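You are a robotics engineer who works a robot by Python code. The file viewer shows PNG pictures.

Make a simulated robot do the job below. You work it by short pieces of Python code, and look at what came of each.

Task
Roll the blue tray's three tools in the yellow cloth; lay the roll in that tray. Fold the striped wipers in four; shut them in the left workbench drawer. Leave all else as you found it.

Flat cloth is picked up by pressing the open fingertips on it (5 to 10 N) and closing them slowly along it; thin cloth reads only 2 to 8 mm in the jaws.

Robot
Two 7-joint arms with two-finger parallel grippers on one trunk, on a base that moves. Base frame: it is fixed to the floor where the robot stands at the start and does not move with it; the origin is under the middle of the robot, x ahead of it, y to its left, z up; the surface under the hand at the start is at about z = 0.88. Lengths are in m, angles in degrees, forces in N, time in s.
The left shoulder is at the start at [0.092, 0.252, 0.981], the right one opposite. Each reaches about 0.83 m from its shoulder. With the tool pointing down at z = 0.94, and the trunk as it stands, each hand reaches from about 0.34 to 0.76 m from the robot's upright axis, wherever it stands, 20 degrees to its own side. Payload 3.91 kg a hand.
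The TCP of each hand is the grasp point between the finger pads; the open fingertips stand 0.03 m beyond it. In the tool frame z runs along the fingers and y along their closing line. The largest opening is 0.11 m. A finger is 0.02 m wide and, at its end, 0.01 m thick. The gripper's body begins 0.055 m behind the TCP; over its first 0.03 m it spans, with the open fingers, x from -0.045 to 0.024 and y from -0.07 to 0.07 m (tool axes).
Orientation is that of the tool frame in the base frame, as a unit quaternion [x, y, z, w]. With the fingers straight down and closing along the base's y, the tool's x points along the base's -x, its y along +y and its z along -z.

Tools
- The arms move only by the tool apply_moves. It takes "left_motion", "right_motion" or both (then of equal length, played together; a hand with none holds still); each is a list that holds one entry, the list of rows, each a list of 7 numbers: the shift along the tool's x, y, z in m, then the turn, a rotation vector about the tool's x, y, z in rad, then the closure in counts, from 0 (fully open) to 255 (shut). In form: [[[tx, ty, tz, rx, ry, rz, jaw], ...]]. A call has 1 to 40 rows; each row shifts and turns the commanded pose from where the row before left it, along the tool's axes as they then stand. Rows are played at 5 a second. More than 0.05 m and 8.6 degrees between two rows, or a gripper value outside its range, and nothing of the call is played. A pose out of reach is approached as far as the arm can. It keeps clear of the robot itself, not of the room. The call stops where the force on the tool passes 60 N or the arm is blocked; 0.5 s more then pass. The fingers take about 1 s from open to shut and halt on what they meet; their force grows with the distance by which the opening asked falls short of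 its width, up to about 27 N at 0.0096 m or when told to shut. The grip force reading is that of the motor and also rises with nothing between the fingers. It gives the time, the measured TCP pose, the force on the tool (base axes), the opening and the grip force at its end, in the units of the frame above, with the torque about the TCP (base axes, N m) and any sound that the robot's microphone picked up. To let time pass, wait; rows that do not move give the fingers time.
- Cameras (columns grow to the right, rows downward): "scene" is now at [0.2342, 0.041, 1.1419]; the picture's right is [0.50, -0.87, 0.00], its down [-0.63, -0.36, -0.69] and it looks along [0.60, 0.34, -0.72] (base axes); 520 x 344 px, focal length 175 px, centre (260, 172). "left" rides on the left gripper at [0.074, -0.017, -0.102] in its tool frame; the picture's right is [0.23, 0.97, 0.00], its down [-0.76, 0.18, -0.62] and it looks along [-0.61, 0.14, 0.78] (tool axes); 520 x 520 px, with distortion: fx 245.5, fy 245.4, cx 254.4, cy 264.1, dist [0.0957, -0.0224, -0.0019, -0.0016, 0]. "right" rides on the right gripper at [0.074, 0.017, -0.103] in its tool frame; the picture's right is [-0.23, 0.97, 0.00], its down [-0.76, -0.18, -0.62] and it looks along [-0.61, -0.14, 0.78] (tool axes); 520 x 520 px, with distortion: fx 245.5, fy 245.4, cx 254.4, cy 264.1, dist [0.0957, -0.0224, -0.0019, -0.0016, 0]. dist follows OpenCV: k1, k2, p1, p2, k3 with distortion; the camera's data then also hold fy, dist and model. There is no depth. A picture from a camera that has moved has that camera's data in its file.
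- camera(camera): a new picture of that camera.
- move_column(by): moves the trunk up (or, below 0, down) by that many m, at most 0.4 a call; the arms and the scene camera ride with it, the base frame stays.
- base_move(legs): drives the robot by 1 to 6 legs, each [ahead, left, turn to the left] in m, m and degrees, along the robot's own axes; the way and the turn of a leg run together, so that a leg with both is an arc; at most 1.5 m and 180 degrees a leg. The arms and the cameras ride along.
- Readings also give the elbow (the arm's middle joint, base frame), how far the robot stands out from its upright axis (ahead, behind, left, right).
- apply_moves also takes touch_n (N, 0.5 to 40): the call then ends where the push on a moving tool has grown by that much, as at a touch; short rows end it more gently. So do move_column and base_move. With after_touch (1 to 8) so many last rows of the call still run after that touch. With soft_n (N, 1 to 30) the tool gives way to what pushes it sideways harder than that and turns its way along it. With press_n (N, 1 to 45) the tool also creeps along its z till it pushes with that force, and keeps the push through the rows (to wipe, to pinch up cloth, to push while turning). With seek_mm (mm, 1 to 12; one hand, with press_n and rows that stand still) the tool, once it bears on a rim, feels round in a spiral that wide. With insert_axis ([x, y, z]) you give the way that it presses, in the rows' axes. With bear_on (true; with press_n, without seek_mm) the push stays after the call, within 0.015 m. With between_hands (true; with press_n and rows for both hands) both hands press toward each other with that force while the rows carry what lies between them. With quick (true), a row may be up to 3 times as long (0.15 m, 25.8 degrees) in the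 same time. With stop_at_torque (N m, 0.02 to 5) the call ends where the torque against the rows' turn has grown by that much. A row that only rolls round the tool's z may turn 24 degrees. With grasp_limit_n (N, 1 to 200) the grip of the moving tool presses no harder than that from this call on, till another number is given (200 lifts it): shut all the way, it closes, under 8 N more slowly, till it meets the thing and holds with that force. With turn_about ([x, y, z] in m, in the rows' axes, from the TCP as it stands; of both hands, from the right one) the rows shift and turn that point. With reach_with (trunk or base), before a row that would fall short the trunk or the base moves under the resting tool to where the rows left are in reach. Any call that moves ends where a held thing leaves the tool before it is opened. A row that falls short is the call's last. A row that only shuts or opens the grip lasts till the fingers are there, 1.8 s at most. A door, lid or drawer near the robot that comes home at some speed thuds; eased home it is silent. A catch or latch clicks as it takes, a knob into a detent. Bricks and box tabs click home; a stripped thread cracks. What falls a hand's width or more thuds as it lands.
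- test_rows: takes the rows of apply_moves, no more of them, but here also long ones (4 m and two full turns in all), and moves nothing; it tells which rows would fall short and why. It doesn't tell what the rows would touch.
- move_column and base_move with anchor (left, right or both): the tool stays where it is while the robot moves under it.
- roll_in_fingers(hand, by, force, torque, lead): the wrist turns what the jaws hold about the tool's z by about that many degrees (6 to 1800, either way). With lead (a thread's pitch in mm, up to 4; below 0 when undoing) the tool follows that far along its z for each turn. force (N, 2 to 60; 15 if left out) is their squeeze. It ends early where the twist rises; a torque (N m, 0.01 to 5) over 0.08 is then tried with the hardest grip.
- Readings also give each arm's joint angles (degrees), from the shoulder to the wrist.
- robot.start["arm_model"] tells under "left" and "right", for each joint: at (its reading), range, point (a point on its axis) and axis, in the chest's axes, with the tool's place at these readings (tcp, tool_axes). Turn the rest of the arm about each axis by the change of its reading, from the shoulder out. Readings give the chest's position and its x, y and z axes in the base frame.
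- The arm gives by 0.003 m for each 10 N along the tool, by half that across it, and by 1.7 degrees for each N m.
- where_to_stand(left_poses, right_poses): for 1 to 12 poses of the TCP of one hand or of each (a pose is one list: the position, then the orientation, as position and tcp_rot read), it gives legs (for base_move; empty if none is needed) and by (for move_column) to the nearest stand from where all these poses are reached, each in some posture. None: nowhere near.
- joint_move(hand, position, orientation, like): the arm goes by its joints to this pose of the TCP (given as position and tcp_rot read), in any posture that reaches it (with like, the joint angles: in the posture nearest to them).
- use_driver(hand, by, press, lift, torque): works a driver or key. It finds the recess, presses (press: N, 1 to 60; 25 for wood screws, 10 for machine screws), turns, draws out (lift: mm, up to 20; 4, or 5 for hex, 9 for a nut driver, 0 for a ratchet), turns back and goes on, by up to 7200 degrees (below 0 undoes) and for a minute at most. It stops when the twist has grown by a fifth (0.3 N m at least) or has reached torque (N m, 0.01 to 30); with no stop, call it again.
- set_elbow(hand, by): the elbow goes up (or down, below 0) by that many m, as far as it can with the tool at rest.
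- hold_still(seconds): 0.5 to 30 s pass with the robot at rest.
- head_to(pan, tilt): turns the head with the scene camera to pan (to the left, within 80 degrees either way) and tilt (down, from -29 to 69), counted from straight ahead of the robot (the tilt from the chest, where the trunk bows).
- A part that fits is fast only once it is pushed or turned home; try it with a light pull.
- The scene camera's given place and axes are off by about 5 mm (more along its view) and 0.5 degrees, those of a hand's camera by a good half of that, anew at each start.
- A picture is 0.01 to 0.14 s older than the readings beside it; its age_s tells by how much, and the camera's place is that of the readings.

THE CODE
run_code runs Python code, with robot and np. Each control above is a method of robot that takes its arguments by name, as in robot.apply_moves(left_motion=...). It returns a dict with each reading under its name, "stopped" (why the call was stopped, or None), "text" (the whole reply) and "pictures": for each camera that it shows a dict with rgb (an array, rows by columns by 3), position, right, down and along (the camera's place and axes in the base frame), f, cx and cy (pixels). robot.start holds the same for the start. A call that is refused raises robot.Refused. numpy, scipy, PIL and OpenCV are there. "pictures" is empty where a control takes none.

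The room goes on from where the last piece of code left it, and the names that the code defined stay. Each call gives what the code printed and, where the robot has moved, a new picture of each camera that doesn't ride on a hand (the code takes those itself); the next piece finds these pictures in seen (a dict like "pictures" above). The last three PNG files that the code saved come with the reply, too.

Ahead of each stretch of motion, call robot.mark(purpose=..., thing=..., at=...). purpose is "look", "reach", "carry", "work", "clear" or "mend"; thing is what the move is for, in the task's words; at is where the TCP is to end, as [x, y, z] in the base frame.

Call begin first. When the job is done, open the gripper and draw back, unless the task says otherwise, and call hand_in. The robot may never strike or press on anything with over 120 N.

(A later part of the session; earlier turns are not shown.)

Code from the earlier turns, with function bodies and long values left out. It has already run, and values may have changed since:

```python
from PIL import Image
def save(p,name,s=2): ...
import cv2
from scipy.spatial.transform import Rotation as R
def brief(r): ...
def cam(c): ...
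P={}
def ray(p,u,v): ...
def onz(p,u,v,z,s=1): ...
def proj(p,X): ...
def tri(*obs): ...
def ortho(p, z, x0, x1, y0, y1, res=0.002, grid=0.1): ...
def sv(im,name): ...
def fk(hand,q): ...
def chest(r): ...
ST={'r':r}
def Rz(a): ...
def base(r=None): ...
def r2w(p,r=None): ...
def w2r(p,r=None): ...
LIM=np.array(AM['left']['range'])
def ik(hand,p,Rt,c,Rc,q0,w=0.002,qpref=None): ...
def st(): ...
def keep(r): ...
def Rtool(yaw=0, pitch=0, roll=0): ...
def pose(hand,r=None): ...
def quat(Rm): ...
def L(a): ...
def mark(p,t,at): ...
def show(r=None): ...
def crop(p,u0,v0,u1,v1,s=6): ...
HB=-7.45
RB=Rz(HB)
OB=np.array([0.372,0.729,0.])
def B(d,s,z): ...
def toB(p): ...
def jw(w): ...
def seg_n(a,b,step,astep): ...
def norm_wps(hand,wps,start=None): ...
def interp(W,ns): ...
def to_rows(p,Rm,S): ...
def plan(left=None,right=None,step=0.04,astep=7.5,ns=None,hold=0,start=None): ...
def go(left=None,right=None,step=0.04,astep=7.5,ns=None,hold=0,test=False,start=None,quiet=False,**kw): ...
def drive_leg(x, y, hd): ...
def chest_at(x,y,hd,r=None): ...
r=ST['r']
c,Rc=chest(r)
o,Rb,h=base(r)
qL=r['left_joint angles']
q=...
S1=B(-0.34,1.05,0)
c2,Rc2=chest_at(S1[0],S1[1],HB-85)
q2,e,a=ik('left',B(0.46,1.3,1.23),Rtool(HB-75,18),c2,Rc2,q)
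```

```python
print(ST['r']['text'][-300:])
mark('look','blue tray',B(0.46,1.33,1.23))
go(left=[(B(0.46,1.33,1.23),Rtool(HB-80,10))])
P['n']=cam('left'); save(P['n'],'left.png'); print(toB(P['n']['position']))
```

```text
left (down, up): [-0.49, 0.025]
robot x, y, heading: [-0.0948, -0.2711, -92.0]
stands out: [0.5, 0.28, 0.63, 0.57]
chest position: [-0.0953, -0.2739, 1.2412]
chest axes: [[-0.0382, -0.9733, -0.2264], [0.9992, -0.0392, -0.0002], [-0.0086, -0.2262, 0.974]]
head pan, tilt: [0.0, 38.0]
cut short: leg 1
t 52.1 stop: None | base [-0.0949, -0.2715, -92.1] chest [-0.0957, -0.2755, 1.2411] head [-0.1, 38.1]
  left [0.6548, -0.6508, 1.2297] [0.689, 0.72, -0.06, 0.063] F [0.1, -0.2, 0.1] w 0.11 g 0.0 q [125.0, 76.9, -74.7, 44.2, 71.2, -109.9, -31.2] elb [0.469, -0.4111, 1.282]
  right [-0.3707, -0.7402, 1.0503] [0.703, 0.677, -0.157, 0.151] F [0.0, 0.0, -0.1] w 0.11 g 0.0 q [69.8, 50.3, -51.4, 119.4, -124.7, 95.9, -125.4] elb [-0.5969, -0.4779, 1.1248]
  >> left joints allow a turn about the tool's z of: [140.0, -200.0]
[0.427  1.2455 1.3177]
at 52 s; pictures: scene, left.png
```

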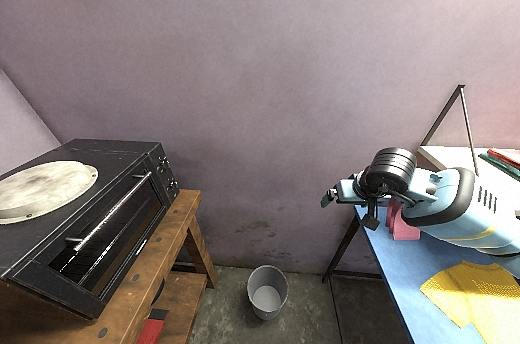

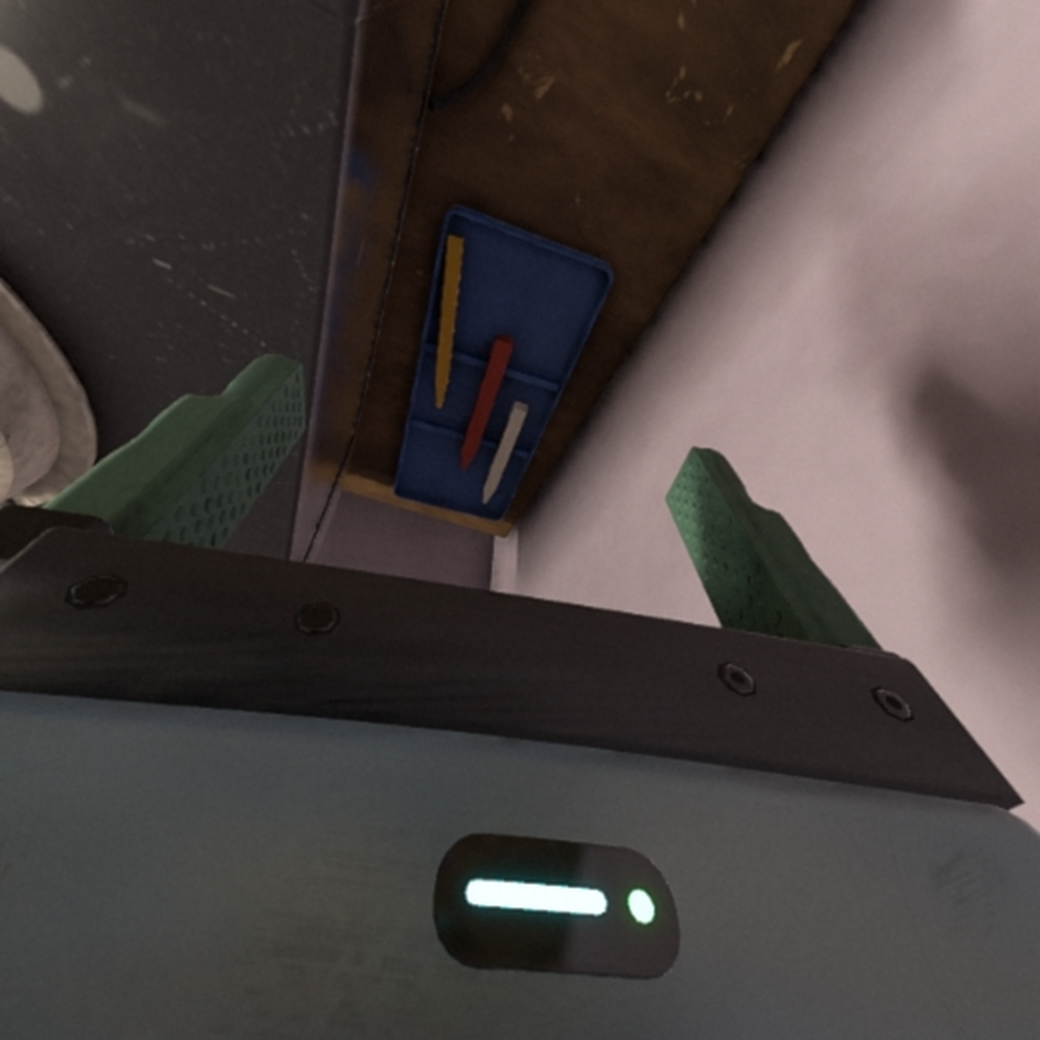

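```python
def orthoB(p,z,d0,d1,s0,s1,res=0.001,grid=0.05,gamma=1.0):
    ds=np.arange(d1,d0,-res); ss=np.arange(s0,s1,res)
    S_,D_=np.meshgrid(ss,ds); pts=OB+np.stack([D_.ravel(),-S_.ravel(),np.full(D_.size,z)],1)@RB.T
    uv=proj(p,pts).astype(np.float32).reshape(D_.shape+(2,))
    im=cv2.remap(p['rgb'],uv[...,0],uv[...,1],cv2.INTER_CUBIC)
    if gamma!=1: im=(255*(im/255.)**gamma).astype(np.uint8)
    if grid:
        ov=im.copy(); gd=np.arange(np.ceil(d0/grid-1e-6)*grid,d1,grid); gs=np.arange(np.ceil(s0/grid-1e-6)*grid,s1,grid)
        for x in gd: r=int(round((d1-x)/res)); cv2.line(ov,(0,r),(im.shape[1],r),(255,255,255),1)
        for y in gs: c=int(round((y-s0)/res)); cv2.line(ov,(c,0),(c,im.shape[0]),(255,255,255),1)
        im=cv2.addWeighted(ov,0.25,im,0.75,0)
        for x in gd: cv2.putText(im,'%.2f'%x,(2,int(round((d1-x)/res))-2),0,0.4,(255,255,0),1)
        for y in gs: cv2.putText(im,'%.2f'%y,(int(round((y-s0)/res))+2,12),0,0.4,(0,255,255),1)
    return im
ims=[cam('left') for _ in range(4)]
pn=dict(ims[0]); pn['rgb']=np.mean([i['rgb'] for i in ims],0).astype(np.uint8); P['n']=pn
a=crop(pn,180,90,320,280,7); sv((255*(a/255.)**0.6).astype(np.uint8),'c1.png')
sv(orthoB(pn,0.9,0.33,0.7,1.2,1.8,0.0004,gamma=0.6),'top.png')
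```

```text
at 52 s; pictures: c1.png, top.png
```

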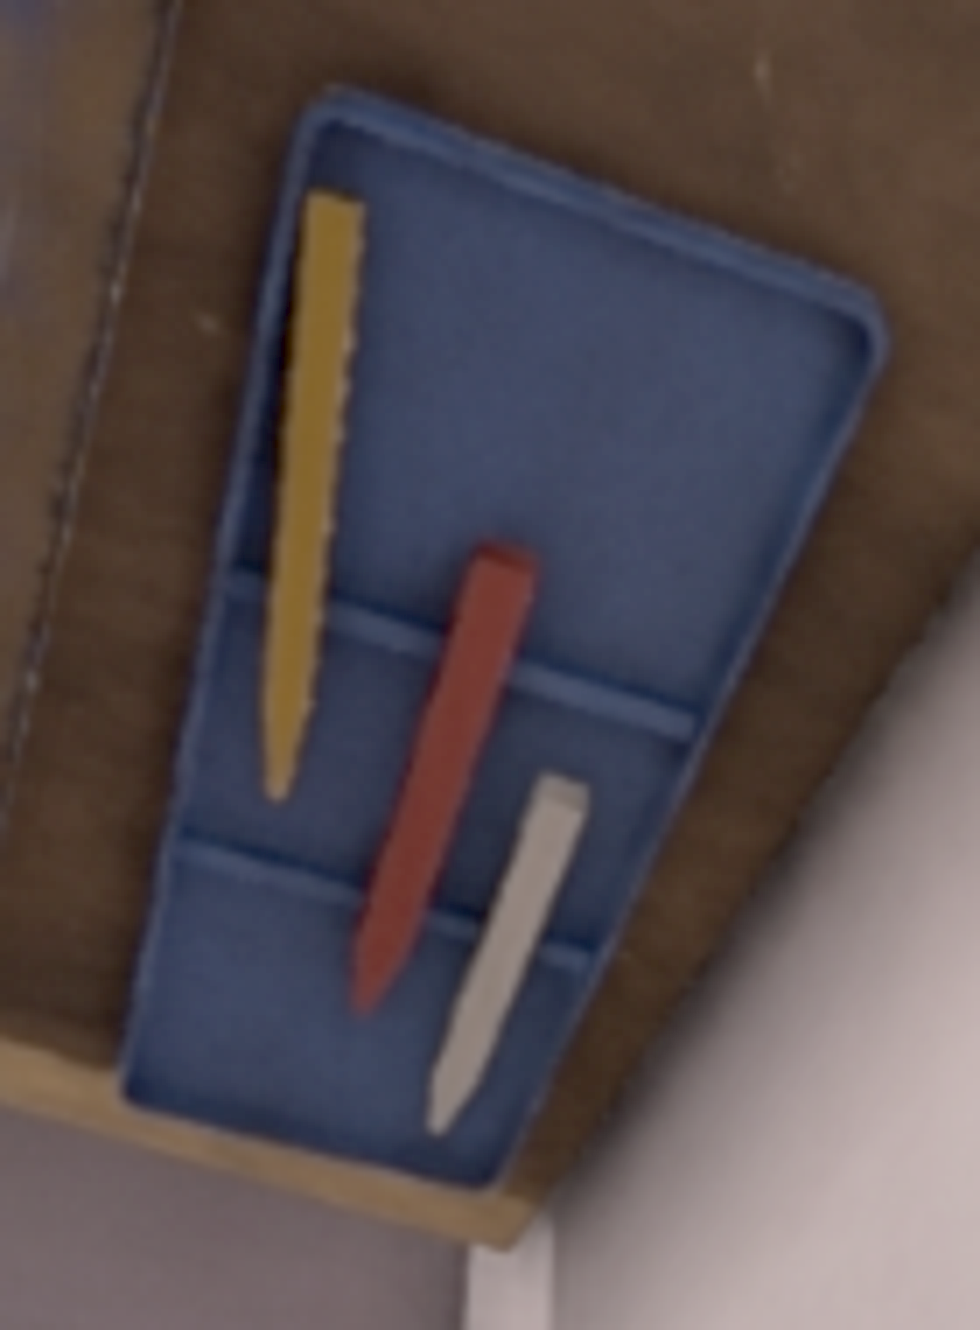

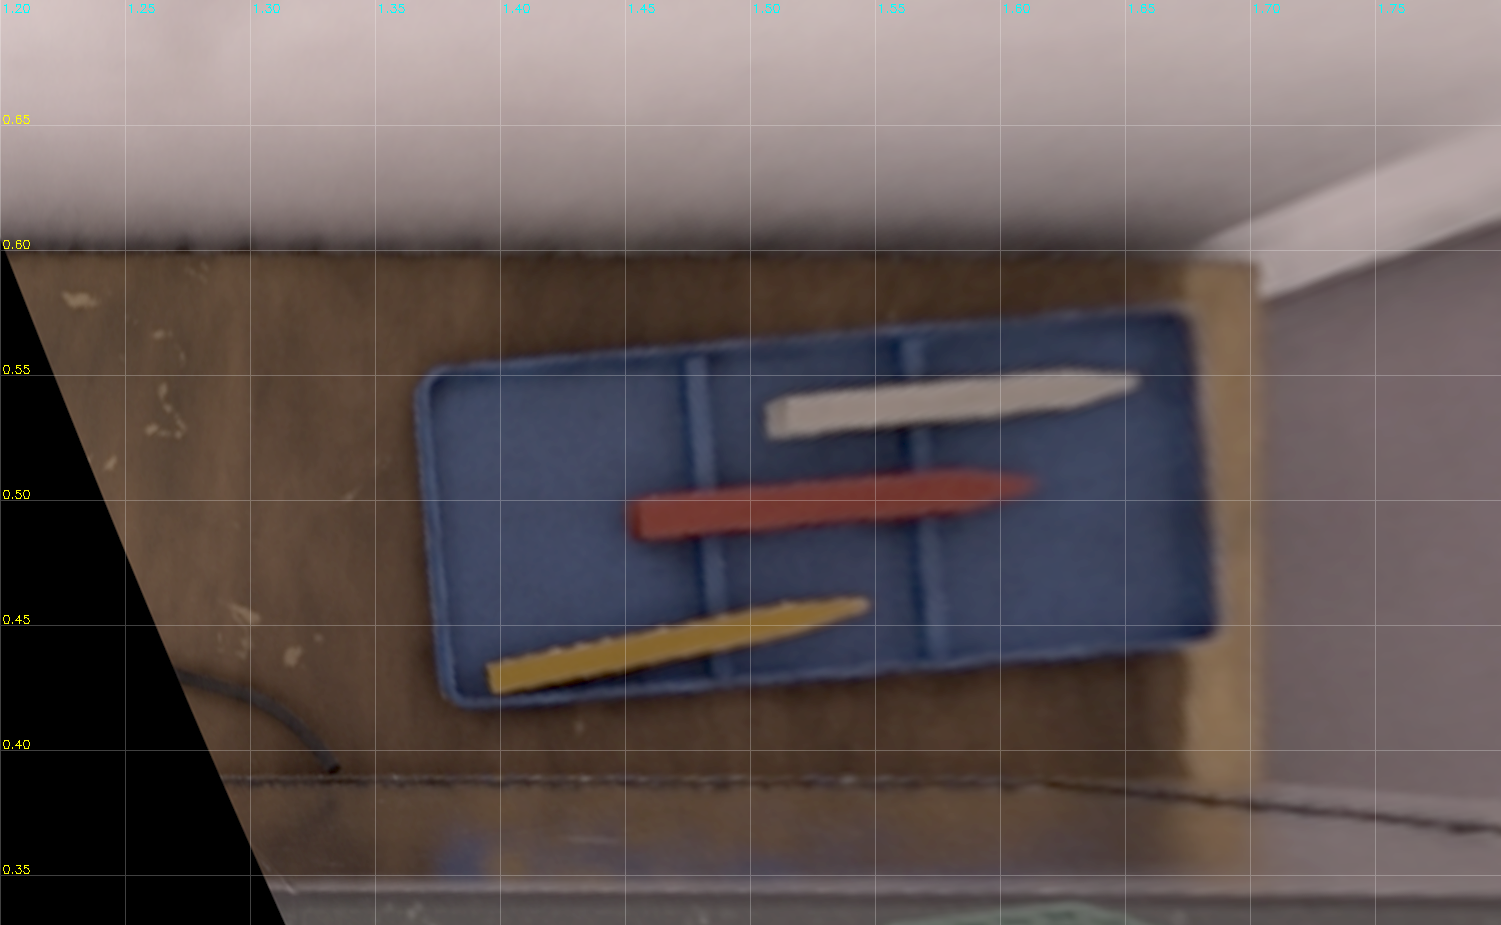

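```python
r=ST['r']; o,Rb,h=base(r)
tgt=(r2w((0.38,-0.08,1.02)),Rtool(h+20,-12))
go(right=[tgt],test=True)
mark('look','gap between base and workbench',tgt[0])
go(right=[tgt])
P['o']=cam('right'); save(P['o'],'right.png')
```

```text
6 rows: every row is in reach
t 53.7 stop: None | base [-0.0948, -0.2715, -92.1] chest [-0.0953, -0.2759, 1.2407] head [0.0, 38.1]
  left [0.6551, -0.6512, 1.2293] [0.689, 0.72, -0.06, 0.064] F [0.0, 0.0, 0.1] w 0.11 g 0.1 q [125.0, 77.0, -74.7, 44.5, 71.2, -109.9, -31.0] elb [0.469, -0.4099, 1.2821]
  right [-0.1884, -0.6491, 1.0201] [0.585, 0.804, 0.063, -0.085] F [0.3, -0.1, -0.3] w 0.11 g 0.1 q [94.0, 24.3, -84.2, 105.0, -87.0, 100.0, -118.9] elb [-0.47, -0.5929, 1.188]
  >> right joints allow a turn about the tool's z of: [290.0, -50.0]
at 54 s; pictures: scene, right.png
```

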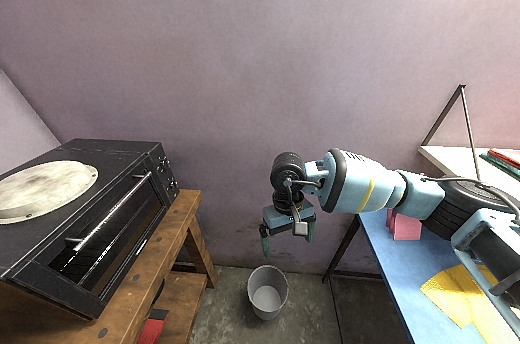

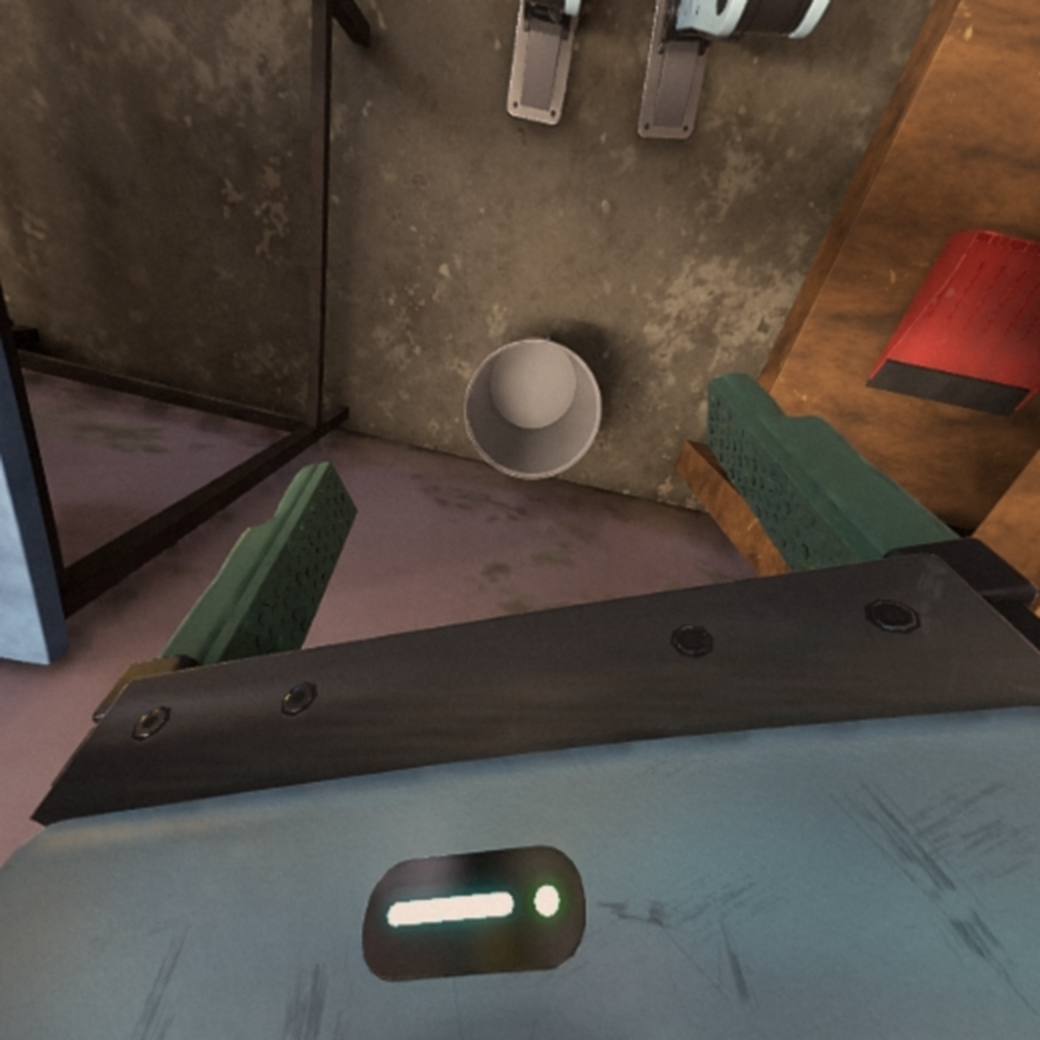

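```python
p=P['o']
for n,(u,v) in dict(Rf1=(508,115),Rf2=(558,125),Lf1=(640,137),Lf2=(692,139)).items(): print(n,w2r(onz(p,u,v,0.02,2)))
for z in (0.3,0.4,0.5): print('knee',z,w2r(onz(p,690,30,z,2)),w2r(onz(p,825,20,z,2)))
pm=P['m']
X,e=tri((p,534,408,2),(pm,803,864,3)); print('bucket rim',toB(X),e, toB(onz(p,601,408,X[2],2)),toB(onz(p,534,339,X[2],2)))
print('shelf',toB(tri((p,760,385,2),(pm,620,823,3))[0]), 'leg',toB(onz(p,677,465,0,2)))
print('oven FL top',toB(tri((pm,5,826,3),(P['j'],1068,305,3),(P['a'],1405,185,3))[0]), 'FR',toB(tri((pm,484,428,3),(P['j'],1217,279,3))[0]),'BR',toB(tri((pm,228,417,3),(P['d'],665,343,3))[0]))
for (u,v) in [(357,18),(340,200),(290,555)]: print('oven back top edge',toB(onz(P['n'],u,v,1.137,2)))
for (u,v) in [(443,0),(430,105),(345,470)]: print('oven back bottom edge',toB(onz(P['n'],u,v,0.89,2)))
for (u,v) in [(835,10),(1040,265)]: print('oven left top edge',toB(onz(P['ml'],u,v,1.137,2)))
for (u,v) in [(860,0),(700,245),(512,533)]: print('bench back edge',toB(onz(P['n'],u,v,0.88,2)))
# arm thickness
c0=np.array([0.0049,0.0001,1.241]); Rc0=np.array([[0.9735,0,-0.2288],[0,1,0],[0.2288,0,0.9735]]).T
pts=fk('left',[3.5,113.8,12.4,108.2,112.7,-84.9,21.8])[2]; W=np.array([c0+Rc0@x for x in pts])
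im=np.array(Image.fromarray(P['e']['rgb']).resize((1560,1032),Image.BICUBIC))
for t in np.linspace(0,1,6):
    X=W[5]+(W[4]-W[5])*t*1.4; uv=(proj(P['e'],X)[0]+.5)*3; dep=(X-P['e']['position'])@P['e']['along']
    for rad in (0.05,): cv2.circle(im,tuple(int(x) for x in uv),int(rad/dep*175.3*3),(255,0,0),1)
sv(im[250:750,550:1250].repeat(2,0).repeat(2,1),'c1.png')
```

```text
Rf1 [ 0.1004 -0.1637  0.02  ]
Rf2 [ 0.1033 -0.0761  0.02  ]
Lf1 [0.1039 0.0676 0.02  ]
Lf2 [0.0981 0.1565 0.02  ]
knee 0.3 [0.0608 0.0636 0.3   ] [0.0397 0.2149 0.3   ]
knee 0.4 [0.0928 0.0463 0.4   ] [0.0742 0.1795 0.4   ]
knee 0.5 [0.1247 0.029  0.5   ] [0.1087 0.1441 0.5   ]
bucket rim [-0.3322  1.595   0.208 ] [0.0028, 0.0028] [-0.2138  1.5662  0.208 ] [-0.363   1.4788  0.208 ]
shelf [-0.1143  1.4497  0.6485] leg [0.0376 1.6957 0.    ]
oven FL top [0.0848 1.2608 1.1347] FR [0.0825 1.7059 1.1297] BR [0.3928 1.6941 1.134 ]
oven back top edge [0.3911 1.2758 1.137 ]
oven back top edge [0.3919 1.3162 1.137 ]
oven back top edge [0.3904 1.513  1.137 ]
oven back bottom edge [0.3865 1.29   0.89  ]
oven back bottom edge [0.3911 1.3357 0.89  ]
oven back bottom edge [0.3851 1.6822 0.89  ]
oven left top edge [0.1152 1.2627 1.137 ]
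oven left top edge [0.2515 1.2608 1.137 ]
bench back edge [0.6081 1.2    0.88  ]
bench back edge [0.6079 1.3333 0.88  ]
bench back edge [0.6084 1.7119 0.88  ]
at 54 s; pictures: c1.png
```

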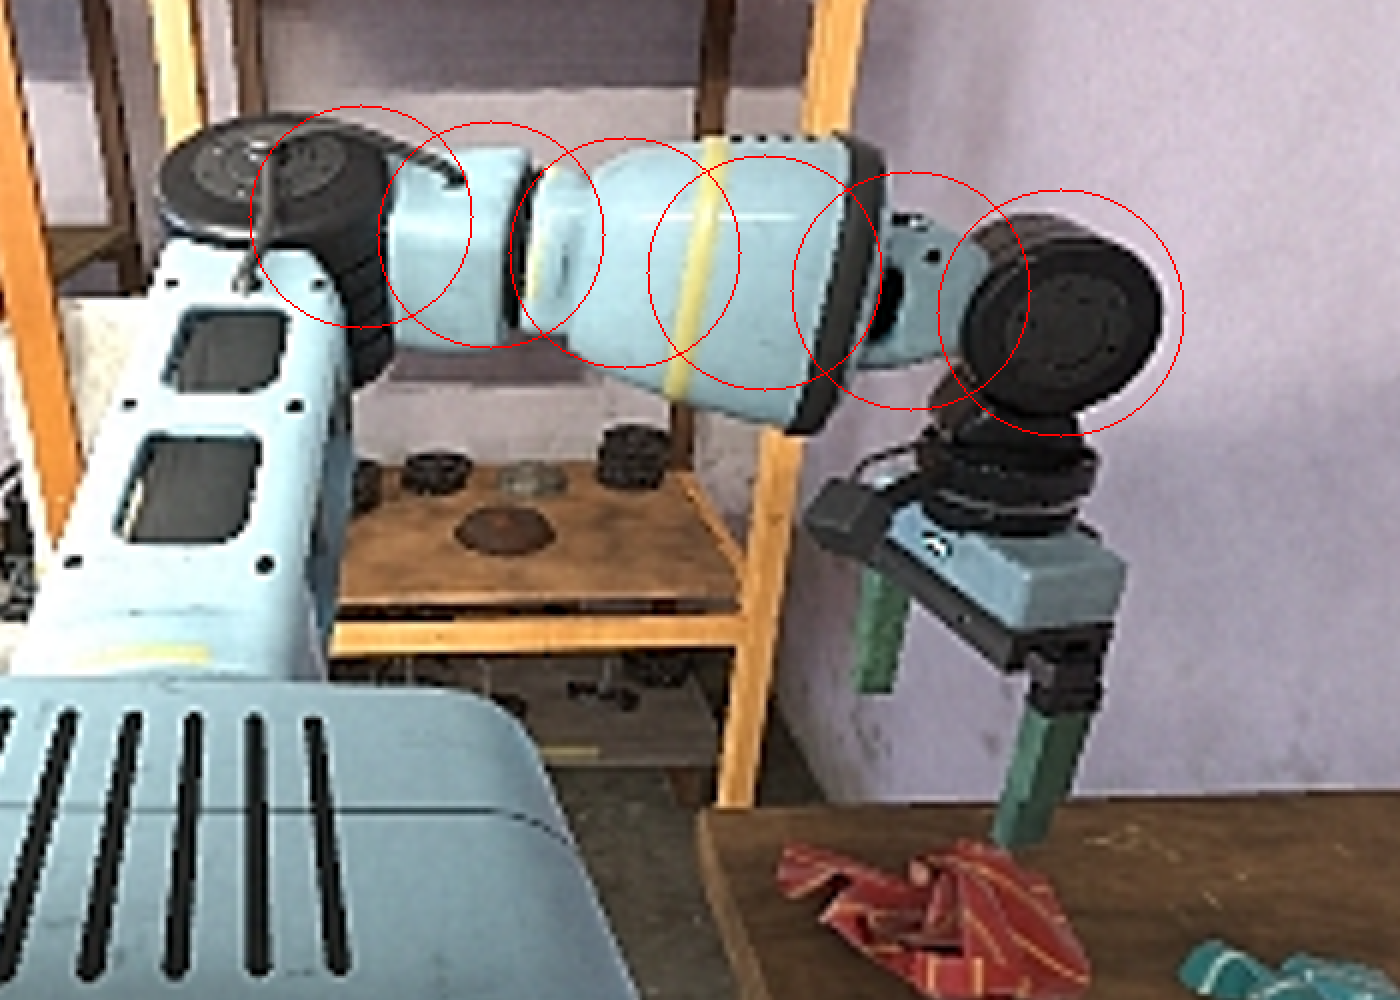

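```python
def toBv(X): V=(np.atleast_2d(X)-OB)@RB; V[:,1]*=-1; return V
def sd_box(V,lo,hi):
    q=np.maximum(np.array(lo)-V,V-np.array(hi)); return np.linalg.norm(np.maximum(q,0),axis=1)+np.minimum(q.max(1),0)
def sd_cyl(V,d,s,r,top):
    q=np.stack([np.hypot(V[:,0]-d,V[:,1]-s)-r,V[:,2]-top],1); return np.linalg.norm(np.maximum(q,0),axis=1)+np.minimum(q.max(1),0)
OBS={'oven':lambda V:sd_box(V,(0.08,1.258,0.5),(0.392,1.71,1.137)),'ovhandle':lambda V:sd_box(V,(0.035,1.3,1.07),(0.09,1.62,1.115)),
 'plate':lambda V:sd_cyl(V,0.215,1.46,0.105,1.17),'wall':lambda V:0.615-V[:,0],
 'oil':lambda V:sd_box(V,(0.335,0.87,0.5),(0.42,1.06,1.075)),'tin':lambda V:sd_cyl(V,0.31,1.127,0.042,0.92),
 'bottle':lambda V:sd_cyl(V,0.063,0.87,0.035,1.11),'cup':lambda V:sd_cyl(V,0.39,0.684,0.045,0.99),
 'cab':lambda V:sd_box(V,(0.455,0.43,1.215),(0.7,0.84,1.65)),'plug':lambda V:sd_box(V,(0.565,1.0,0.95),(0.7,1.12,1.11)),
 'bench':lambda V:sd_box(V,(0,0,0.72),(0.61,1.72,0.88))}
def tool_spheres(hand,w=0.06):
    sg=-1 if hand=='left' else 1; S=[]
    for x in (-0.035,0.014):
        for y in (-0.06,0,0.06):
            for z in (-0.065,-0.095): S.append((x,y,z,0.012))
    S+=[(0,0,-0.13,0.046),(0,0,-0.19,0.054),(0.084,0.019*sg,-0.115,0.03)]
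    for y in (-1,1):
        for z in (-0.04,-0.015): S.append((0,y*(w/2+0.008),z,0.012))
    return np.array(S)
def arm_spheres(hand,q,c,Rc,w=0.06):
    p,Rt,pts=fk(hand,q); T=tool_spheres(hand,w); X=[p+T[:,:3]@Rt.T]; rad=[T[:,3]]
    u=(pts[4]-pts[5]); u/=np.linalg.norm(u)
    X.append(np.array([pts[5]+u*t for t in (0.085,0.11,0.15,0.2,0.25)])); rad.append([0.066,0.064,0.057,0.046,0.05])
    X.append(np.array([pts[1]+(pts[3]-pts[1])*t for t in (0,0.25,0.5,0.75,1)])); rad.append([0.078,0.06,0.055,0.055,0.065])
    return np.vstack(X)@Rc.T+c,np.concatenate(rad)
def clear(hand,q,c,Rc,w=0.06,detail=False,skip=()):
    X,rad=arm_spheres(hand,q,c,Rc,w); V=toBv(X); D={k:f(V)-rad for k,f in OBS.items() if k not in skip}
    if detail: return {k:(round(float(v.min()),3),int(v.argmin())) for k,v in D.items() if v.min()<0.06}
    return np.concatenate(list(D.values()))
def chest_model(d,s,hrel,z):
    t=(z-0.9928)/(1.241-0.9928); x=0.0757+t*(0.005-0.0757); pit=36.77+t*(13.22-36.77)
    Rn=Rz(HB+hrel); return B(d,s,0)+Rn@np.array([x,0,z]), Rn@R.from_euler('y',pit,degrees=True).as_matrix()
from scipy.optimize import minimize
def best(hand,tip,bd,q0,x0,free_base=True,yawlim=20,w=0.05):
    # x: q(7), base s, heading, chest z
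    def parts(x):
        c,Rc=chest_model(bd,x[7],x[8]*100,x[9]); q=x[:7]*100; p,Rt,pts=fk(hand,q); return c,Rc,q,c+Rc@p,Rc@Rt
    def eq(x):
        c,Rc,q,p,Rt=parts(x); return np.r_[(p+0.03*Rt[:,2]-tip)*10,Rt[2,1]]
    def ineq(x):
        c,Rc,q,p,Rt=parts(x); yb=RB.T@Rt[:,1]
        return np.r_[(clear(hand,q,c,Rc,w,skip=('bench',))-x[10])*10, np.sin(np.radians(yawlim))-abs(yb[1]), -Rt[2,2]-np.cos(np.radians(42)),(q[3]-22)/100]
    bnds=[((a+6)/100,(b-6)/100) for a,b in LIM]+[(0.9,1.33),(-1.0,-0.5),(1.1,1.262),(-1,0.06)]
    s=minimize(lambda x:-x[10]*10,np.r_[np.array(q0)/100,x0,0],constraints=[dict(type='eq',fun=eq),dict(type='ineq',fun=ineq)],bounds=bnds,method='SLSQP',options=dict(maxiter=200))
    c,Rc,q,p,Rt=parts(s.x); pts=fk(hand,q)[2]@Rc.T+c
    print(bd,s.success,'clear',round(s.x[10],3),'base',s.x[7:10],'q',q.round(0),'z',RB.T@Rt[:,2],'elb',toB(pts[3]),'wr',toB(pts[5]),clear(hand,q,c,Rc,w,True))
    return s.x
for bd in (-0.30,-0.27,-0.24):
    for x0 in ([1.05,-0.85,1.24],[1.3,-0.85,1.26]):
        best('left',B(0.51,1.40,0.888),bd,[110,80,-70,40,70,-60,-20],x0)
```

```text
-0.3 True clear 0.003 base [ 1.33   -0.8719  1.262 ] q [ 16. 103. -76.  60. 158. -46. -94.] z [-0.0179 -0.0492 -0.9986] elb [0.2835 1.3232 1.3023] wr [0.5139 1.3894 1.1077] {'oven': (0.003, 20), 'wall': (0.03, 11), 'bench': (0.041, 18)}
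-0.3 True clear -0.007 base [ 1.3117 -0.7789  1.262 ] q [ 109.   80. -141.   48.  119.  -67.  -32.] z [-0.0469  0.129  -0.9906] elb [0.284  1.2865 1.2448] wr [0.5203 1.4285 1.1059] {'oven': (-0.007, 21), 'plate': (0.046, 28), 'wall': (0.019, 5), 'bench': (0.041, 18)}
-0.27 True clear 0.003 base [ 1.2878 -0.777   1.262 ] q [ 111.   78. -141.   54.  114.  -69.  -23.] z [-0.0685  0.1882 -0.9798] elb [0.3137 1.2704 1.2497] wr [0.525  1.4415 1.1035] {'oven': (0.003, 21), 'wall': (0.016, 5), 'bench': (0.04, 18)}
-0.27 True clear 0.003 base [ 1.2878 -0.777   1.262 ] q [ 111.   78. -141.   54.  114.  -69.  -23.] z [-0.0685  0.1882 -0.9798] elb [0.3137 1.2704 1.2497] wr [0.525  1.4415 1.1035] {'oven': (0.003, 21), 'wall': (0.016, 5), 'bench': (0.04, 18)}
-0.24 True clear 0.024 base [ 1.33   -0.8857  1.262 ] q [  3. 110. -68.  78. 146. -40. -45.] z [-0.0282  0.1447 -0.9891] elb [0.3348 1.3581 1.3442] wr [0.5162 1.432  1.1056] {'oven': (0.024, 19), 'wall': (0.024, 5), 'bench': (0.041, 18)}
-0.24 True clear 0.026 base [ 1.2867 -0.8577  1.262 ] q [  9. 108. -67.  78. 158. -36. -88.] z [-0.0452 -0.1242 -0.9912] elb [0.3374 1.2777 1.3362] wr [0.5199 1.3728 1.1061] {'oven': (0.026, 19), 'wall': (0.026, 11), 'bench': (0.041, 18)}
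at 54 s; pictures: none, as the robot has not moved
```

```python
OBS['tray']=lambda V:sd_box(V,(0.415,1.365,0.5),(0.58,1.70,0.90))
def cands(hand,tip,bd,bs,hrel,z,pitch,yaw,roll=0,flip=0,w=0.05):
    c,Rc=chest_model(bd,bs,hrel,z); Rt=Rtool(HB-90+yaw,pitch,roll)@Rz(flip); p=tip-0.03*Rt[:,2]
    return swivel(hand,p,Rt,c,Rc,w)
def swivel(hand,p,Rt,c,Rc,w=0.05,angs=np.arange(-60,91,10)):
    # geometric elbow circle; clearance for each swivel angle (0: elbow level, + up)
    sg=1 if hand=='left' else -1; sh=c+Rc@np.array([0.02,0.252*sg,0]); wr=p-0.19*Rt[:,2]; v=wr-sh; D=np.linalg.norm(v); l1,l2=0.334,0.309
    if D>0.632: return None
    u=v/D; a=(l1*l1-l2*l2+D*D)/(2*D); rr=np.sqrt(l1*l1-a*a); e1=np.cross([0,0,1],u)*sg; e1/=np.linalg.norm(e1); e2=np.cross(u,e1)*sg
    T=tool_spheres(hand,w); Xt=p+T[:,:3]@Rt.T; out=[]
    for an in angs:
        el=sh+u*a+rr*(np.cos(np.radians(an))*e1+np.sin(np.radians(an))*e2); f=(el-wr)/l2
        X=np.vstack([Xt,[wr+f*t for t in (0.085,0.11,0.15,0.2,0.25)],[sh+(el-sh)*t for t in (0,.25,.5,.75,1)]]); rad=np.r_[T[:,3],[0.066,0.064,0.057,0.046,0.05],[0.078,0.06,0.055,0.055,0.065]]
        V=toBv(X); m=9;who=None
        for k,fn in OBS.items():
            dd=fn(V)-rad
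            if k in('tray','bench'): dd[15:19]=9
            if dd.min()<m: m=dd.min(); who=(k,int(dd.argmin()))
        j6=np.degrees(np.arccos(np.dot(-f,Rt[:,2])))
        out.append((an,m,who,j6,toB(el),D))
    return out
for bd in (-0.28,-0.25,-0.22):
    res=[]
    for bs in (0.95,1.05,1.15,1.25):
      for z in (1.15,1.24):
        for pitch in (10,25,35,45,55):
          for yaw in (-10,0,10,20):
            for roll in (-15,0,15):
              for flip in (0,180):
                o_=cands('left',B(0.51,1.39,0.888),bd,bs,-88,z,pitch,yaw,roll,flip)
                if o_:
                    b=max(o_,key=lambda t:t[1]); res.append((round(b[1],3),bs,z,pitch,yaw,roll,flip,b[0],b[2],round(b[3]),b[4].round(2),round(b[5],3)))
    res.sort(key=lambda t:-t[0]); print(bd)
    for x in res[:5]: print('  ',x)
```

```text
-0.28
   (np.float64(0.029), 1.05, 1.15, 45, 0, 0, 180, np.int64(40), ('oven', 19), 42, array([0.3 , 1.06, 1.19]), np.float64(0.564))
   (np.float64(0.028), 0.95, 1.15, 45, 0, 0, 180, np.int64(50), ('oven', 19), 44, array([0.3 , 1.05, 1.18]), np.float64(0.597))
   (np.float64(0.028), 1.05, 1.24, 45, 0, 0, 180, np.int64(30), ('oven', 19), 42, array([0.3 , 1.06, 1.19]), np.float64(0.595))
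   (np.float64(0.025), 0.95, 1.15, 45, 20, -15, 180, np.int64(50), ('bench', 0), 44, array([0.3 , 1.05, 1.18]), np.float64(0.598))
   (np.float64(0.025), 0.95, 1.24, 45, 0, 0, 180, np.int64(30), ('oven', 19), 47, array([0.29, 1.06, 1.17]), np.float64(0.631))
-0.25
   (np.float64(0.033), 0.95, 1.24, 45, 0, 0, 180, np.int64(40), ('wall', 6), 37, array([0.33, 1.04, 1.2 ]), np.float64(0.605))
   (np.float64(0.033), 1.05, 1.15, 45, 0, 0, 180, np.int64(40), ('wall', 6), 36, array([0.33, 1.04, 1.2 ]), np.float64(0.536))
   (np.float64(0.033), 1.05, 1.24, 45, 0, 0, 180, np.int64(30), ('wall', 6), 35, array([0.33, 1.04, 1.21]), np.float64(0.568))
   (np.float64(0.032), 1.15, 1.24, 45, 0, 0, 180, np.int64(20), ('oven', 19), 41, array([0.31, 1.05, 1.19]), np.float64(0.547))
   (np.float64(0.027), 0.95, 1.15, 45, 0, 0, 180, np.int64(50), ('bottle', 24), 36, array([0.33, 1.04, 1.2 ]), np.float64(0.571))
-0.22
   (np.float64(0.033), 0.95, 1.24, 45, 0, 0, 180, np.int64(40), ('wall', 6), 29, array([0.36, 1.03, 1.22]), np.float64(0.58))
   (np.float64(0.033), 1.05, 1.15, 45, 0, 0, 180, np.int64(40), ('wall', 6), 31, array([0.35, 1.03, 1.21]), np.float64(0.507))
   (np.float64(0.033), 1.05, 1.24, 45, 0, 0, 180, np.int64(30), ('wall', 6), 29, array([0.36, 1.02, 1.22]), np.float64(0.541))
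   (np.float64(0.033), 1.15, 1.24, 45, 0, 0, 180, np.int64(30), ('wall', 6), 33, array([0.34, 1.04, 1.22]), np.float64(0.519))
   (np.float64(0.031), 0.95, 1.24, 35, 0, 0, 0, np.int64(20), ('oven', 19), 40, array([0.36, 1.02, 1.19]), np.float64(0.587))
at 54 s; pictures: none, as the robot has not moved
```

```python
def cl(hand='left',w=None):
    r=ST['r']; c,Rc=chest(r); q=r[hand+'_joint angles']
    print('  TCP',toB(r[hand+'_position']),'elb',toB(r[hand+'_elbow']),'base',toB(base()[0]),round(base()[2]-HB,1),clear(hand,q,c,Rc,w or r[hand+'_gripper_width'],True))
for tip in [B(0.50,1.30,1.02),B(0.50,1.39,0.92),B(0.50,1.39,0.888)]:
    o_=cands('left',tip,-0.27,1.05,-86,1.24,40,0,0,0)
    print([(int(a),round(float(m),3),w[0]) for a,m,w,j,e,D in o_[4:]],o_[0][5])
S2=B(-0.27,1.05,0)
mark('reach','blue tray',B(0.49,1.27,1.05))
keep(robot.base_move(legs=[drive_leg(S2[0],S2[1],HB-86)],anchor='left')); show(); cl()
```

```text
[(-20, 0.024, 'oil'), (-10, 0.036, 'oven'), (0, 0.036, 'oven'), (10, 0.036, 'oven'), (20, 0.036, 'oven'), (30, 0.036, 'oven'), (40, 0.036, 'oven'), (50, 0.036, 'oven'), (60, 0.036, 'oven'), (70, 0.036, 'oven'), (80, 0.036, 'oven'), (90, 0.036, 'oven')] 0.5288354071485619
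[(-20, -0.019, 'oil'), (-10, -0.0, 'oil'), (0, 0.02, 'oil'), (10, 0.025, 'oven'), (20, 0.024, 'oven'), (30, 0.021, 'oven'), (40, 0.018, 'oven'), (50, 0.014, 'oven'), (60, 0.01, 'oven'), (70, 0.005, 'oven'), (80, -0.001, 'oven'), (90, -0.007, 'oven')] 0.570443542913925
[(-20, -0.03, 'oil'), (-10, -0.017, 'oil'), (0, 0.001, 'oil'), (10, 0.02, 'oil'), (20, 0.022, 'oven'), (30, 0.02, 'oven'), (40, 0.017, 'oven'), (50, 0.013, 'oven'), (60, 0.009, 'oven'), (70, 0.002, 'oven'), (80, -0.006, 'oven'), (90, -0.014, 'oven')] 0.5795076726535131
t 56.0 stop: None | base [-0.0295, -0.2766, -93.8] chest [-0.0319, -0.2809, 1.2408] head [0.0, 38.1]
  left [0.6565, -0.6499, 1.2293] [0.69, 0.718, -0.061, 0.062] F [0.1, 0.1, 0.2] w 0.11 g 0.1 q [120.7, 87.4, -72.9, 69.5, 80.3, -112.7, -14.2] elb [0.546, -0.3759, 1.2581]
  right [-0.1331, -0.6515, 1.0199] [0.594, 0.797, 0.062, -0.085] F [-0.1, 0.4, -0.3] w 0.11 g 0.0 q [93.9, 24.2, -84.2, 105.1, -87.2, 100.1, -118.7] elb [-0.413, -0.59, 1.1881]
  TCP [0.4609 1.3304 1.2293] elb [0.3158 1.073  1.2581] base [-0.2677  1.0492  0.    ] -86.3 {}
at 56 s; pictures: scene
```

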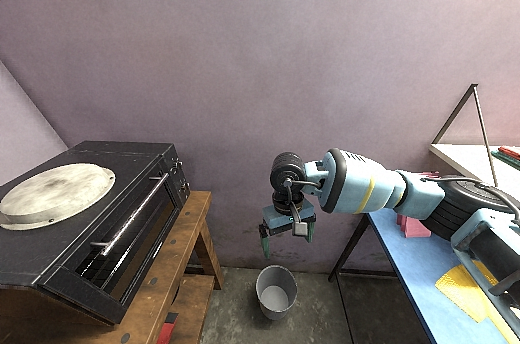

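```python
def tipT(tip,Rt): return np.array(tip)-0.03*Rt[:,2]
R40=Rtool(HB-90,40)
go(left=[(tipT(B(0.495,1.30,1.12),R40),R40,jw(0.06))],step=0.03,astep=5); cl()
P['p']=cam('left'); save(P['p'],'left.png')
keep(robot.head_to(pan=70,tilt=40)); P['q']=cam('scene'); save(P['q'],'q.png',3)
```

```text
t 57.8 stop: None | base [-0.0294, -0.2766, -93.8] chest [-0.032, -0.2814, 1.2403] head [0.0, 38.1]
  left [0.696, -0.6054, 1.1432] [0.707, 0.619, -0.256, 0.226] F [0.1, 0.2, 0.4] w 0.0602 g 0.0 q [122.1, 112.7, -88.9, 81.7, 103.2, -74.4, -36.3] elb [0.5419, -0.241, 1.2039]
  right [-0.1332, -0.6516, 1.0194] [0.594, 0.797, 0.062, -0.085] F [0.1, 0.4, -0.1] w 0.11 g 0.0 q [94.0, 24.2, -84.1, 105.1, -87.2, 100.1, -118.6] elb [-0.4131, -0.59, 1.1869]
  >> left joints allow a turn about the tool's z of: [130.0, -210.0]
  TCP [0.4943 1.2811 1.1432] elb [0.2942 0.9398 1.2039] base [-0.2676  1.0492  0.    ] -86.3 {'oven': (0.054, 16), 'wall': (0.049, 10)}
at 60 s; pictures: scene, left.png, q.png
```

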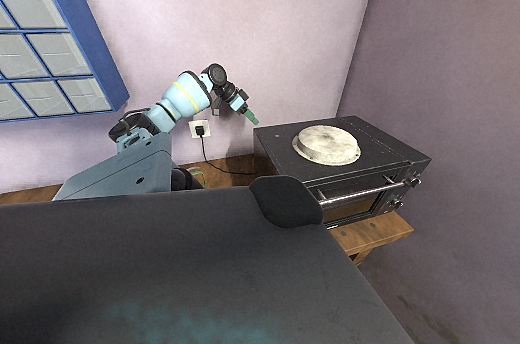

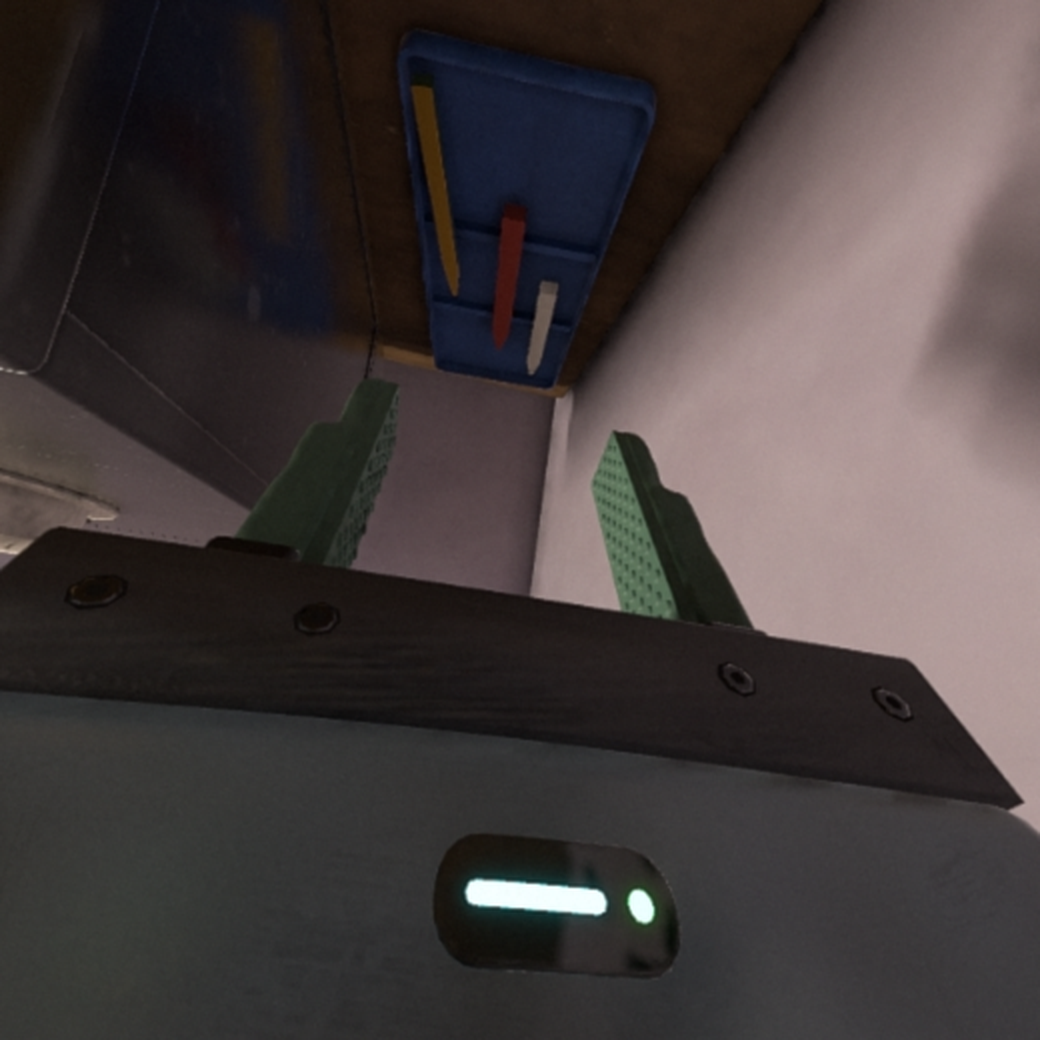

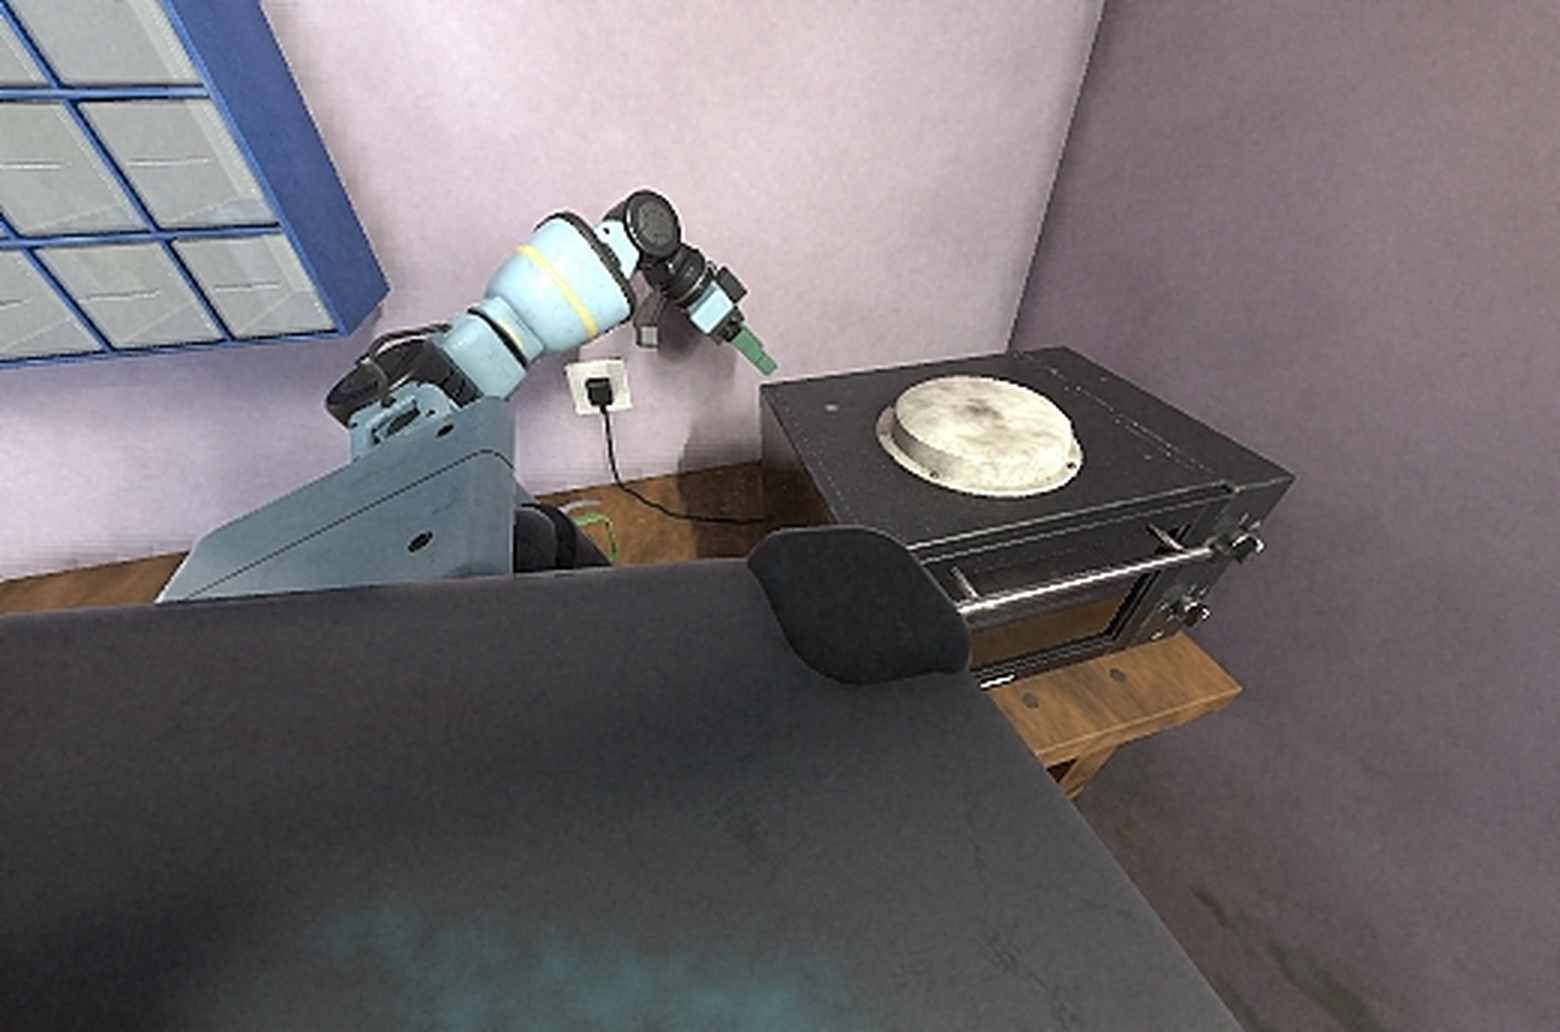

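```python
def avgcam(c,n=4):
    ims=[cam(c) for _ in range(n)]; p=dict(ims[0]); p['rgb']=np.mean([i['rgb'] for i in ims],0).astype(np.uint8); return p
P['p']=avgcam('left',6)
a=crop(P['p'],185,0,345,210,6); sv((255*(a/255.)**0.55).astype(np.uint8),'c1.png')
rows=[]
for z in (0.885,0.90,0.915):
    rows.append(np.hstack([orthoB(P['n'],z,0.39,0.61,1.33,1.73,0.0005,gamma=0.55),orthoB(P['p'],z,0.39,0.61,1.33,1.73,0.0005,gamma=0.5)]))
sv(np.vstack(rows),'top.png')
print(toB(P['p']['position']))
```

```text
[0.477  1.159  1.1745]
at 60 s; pictures: c1.png, top.png
```

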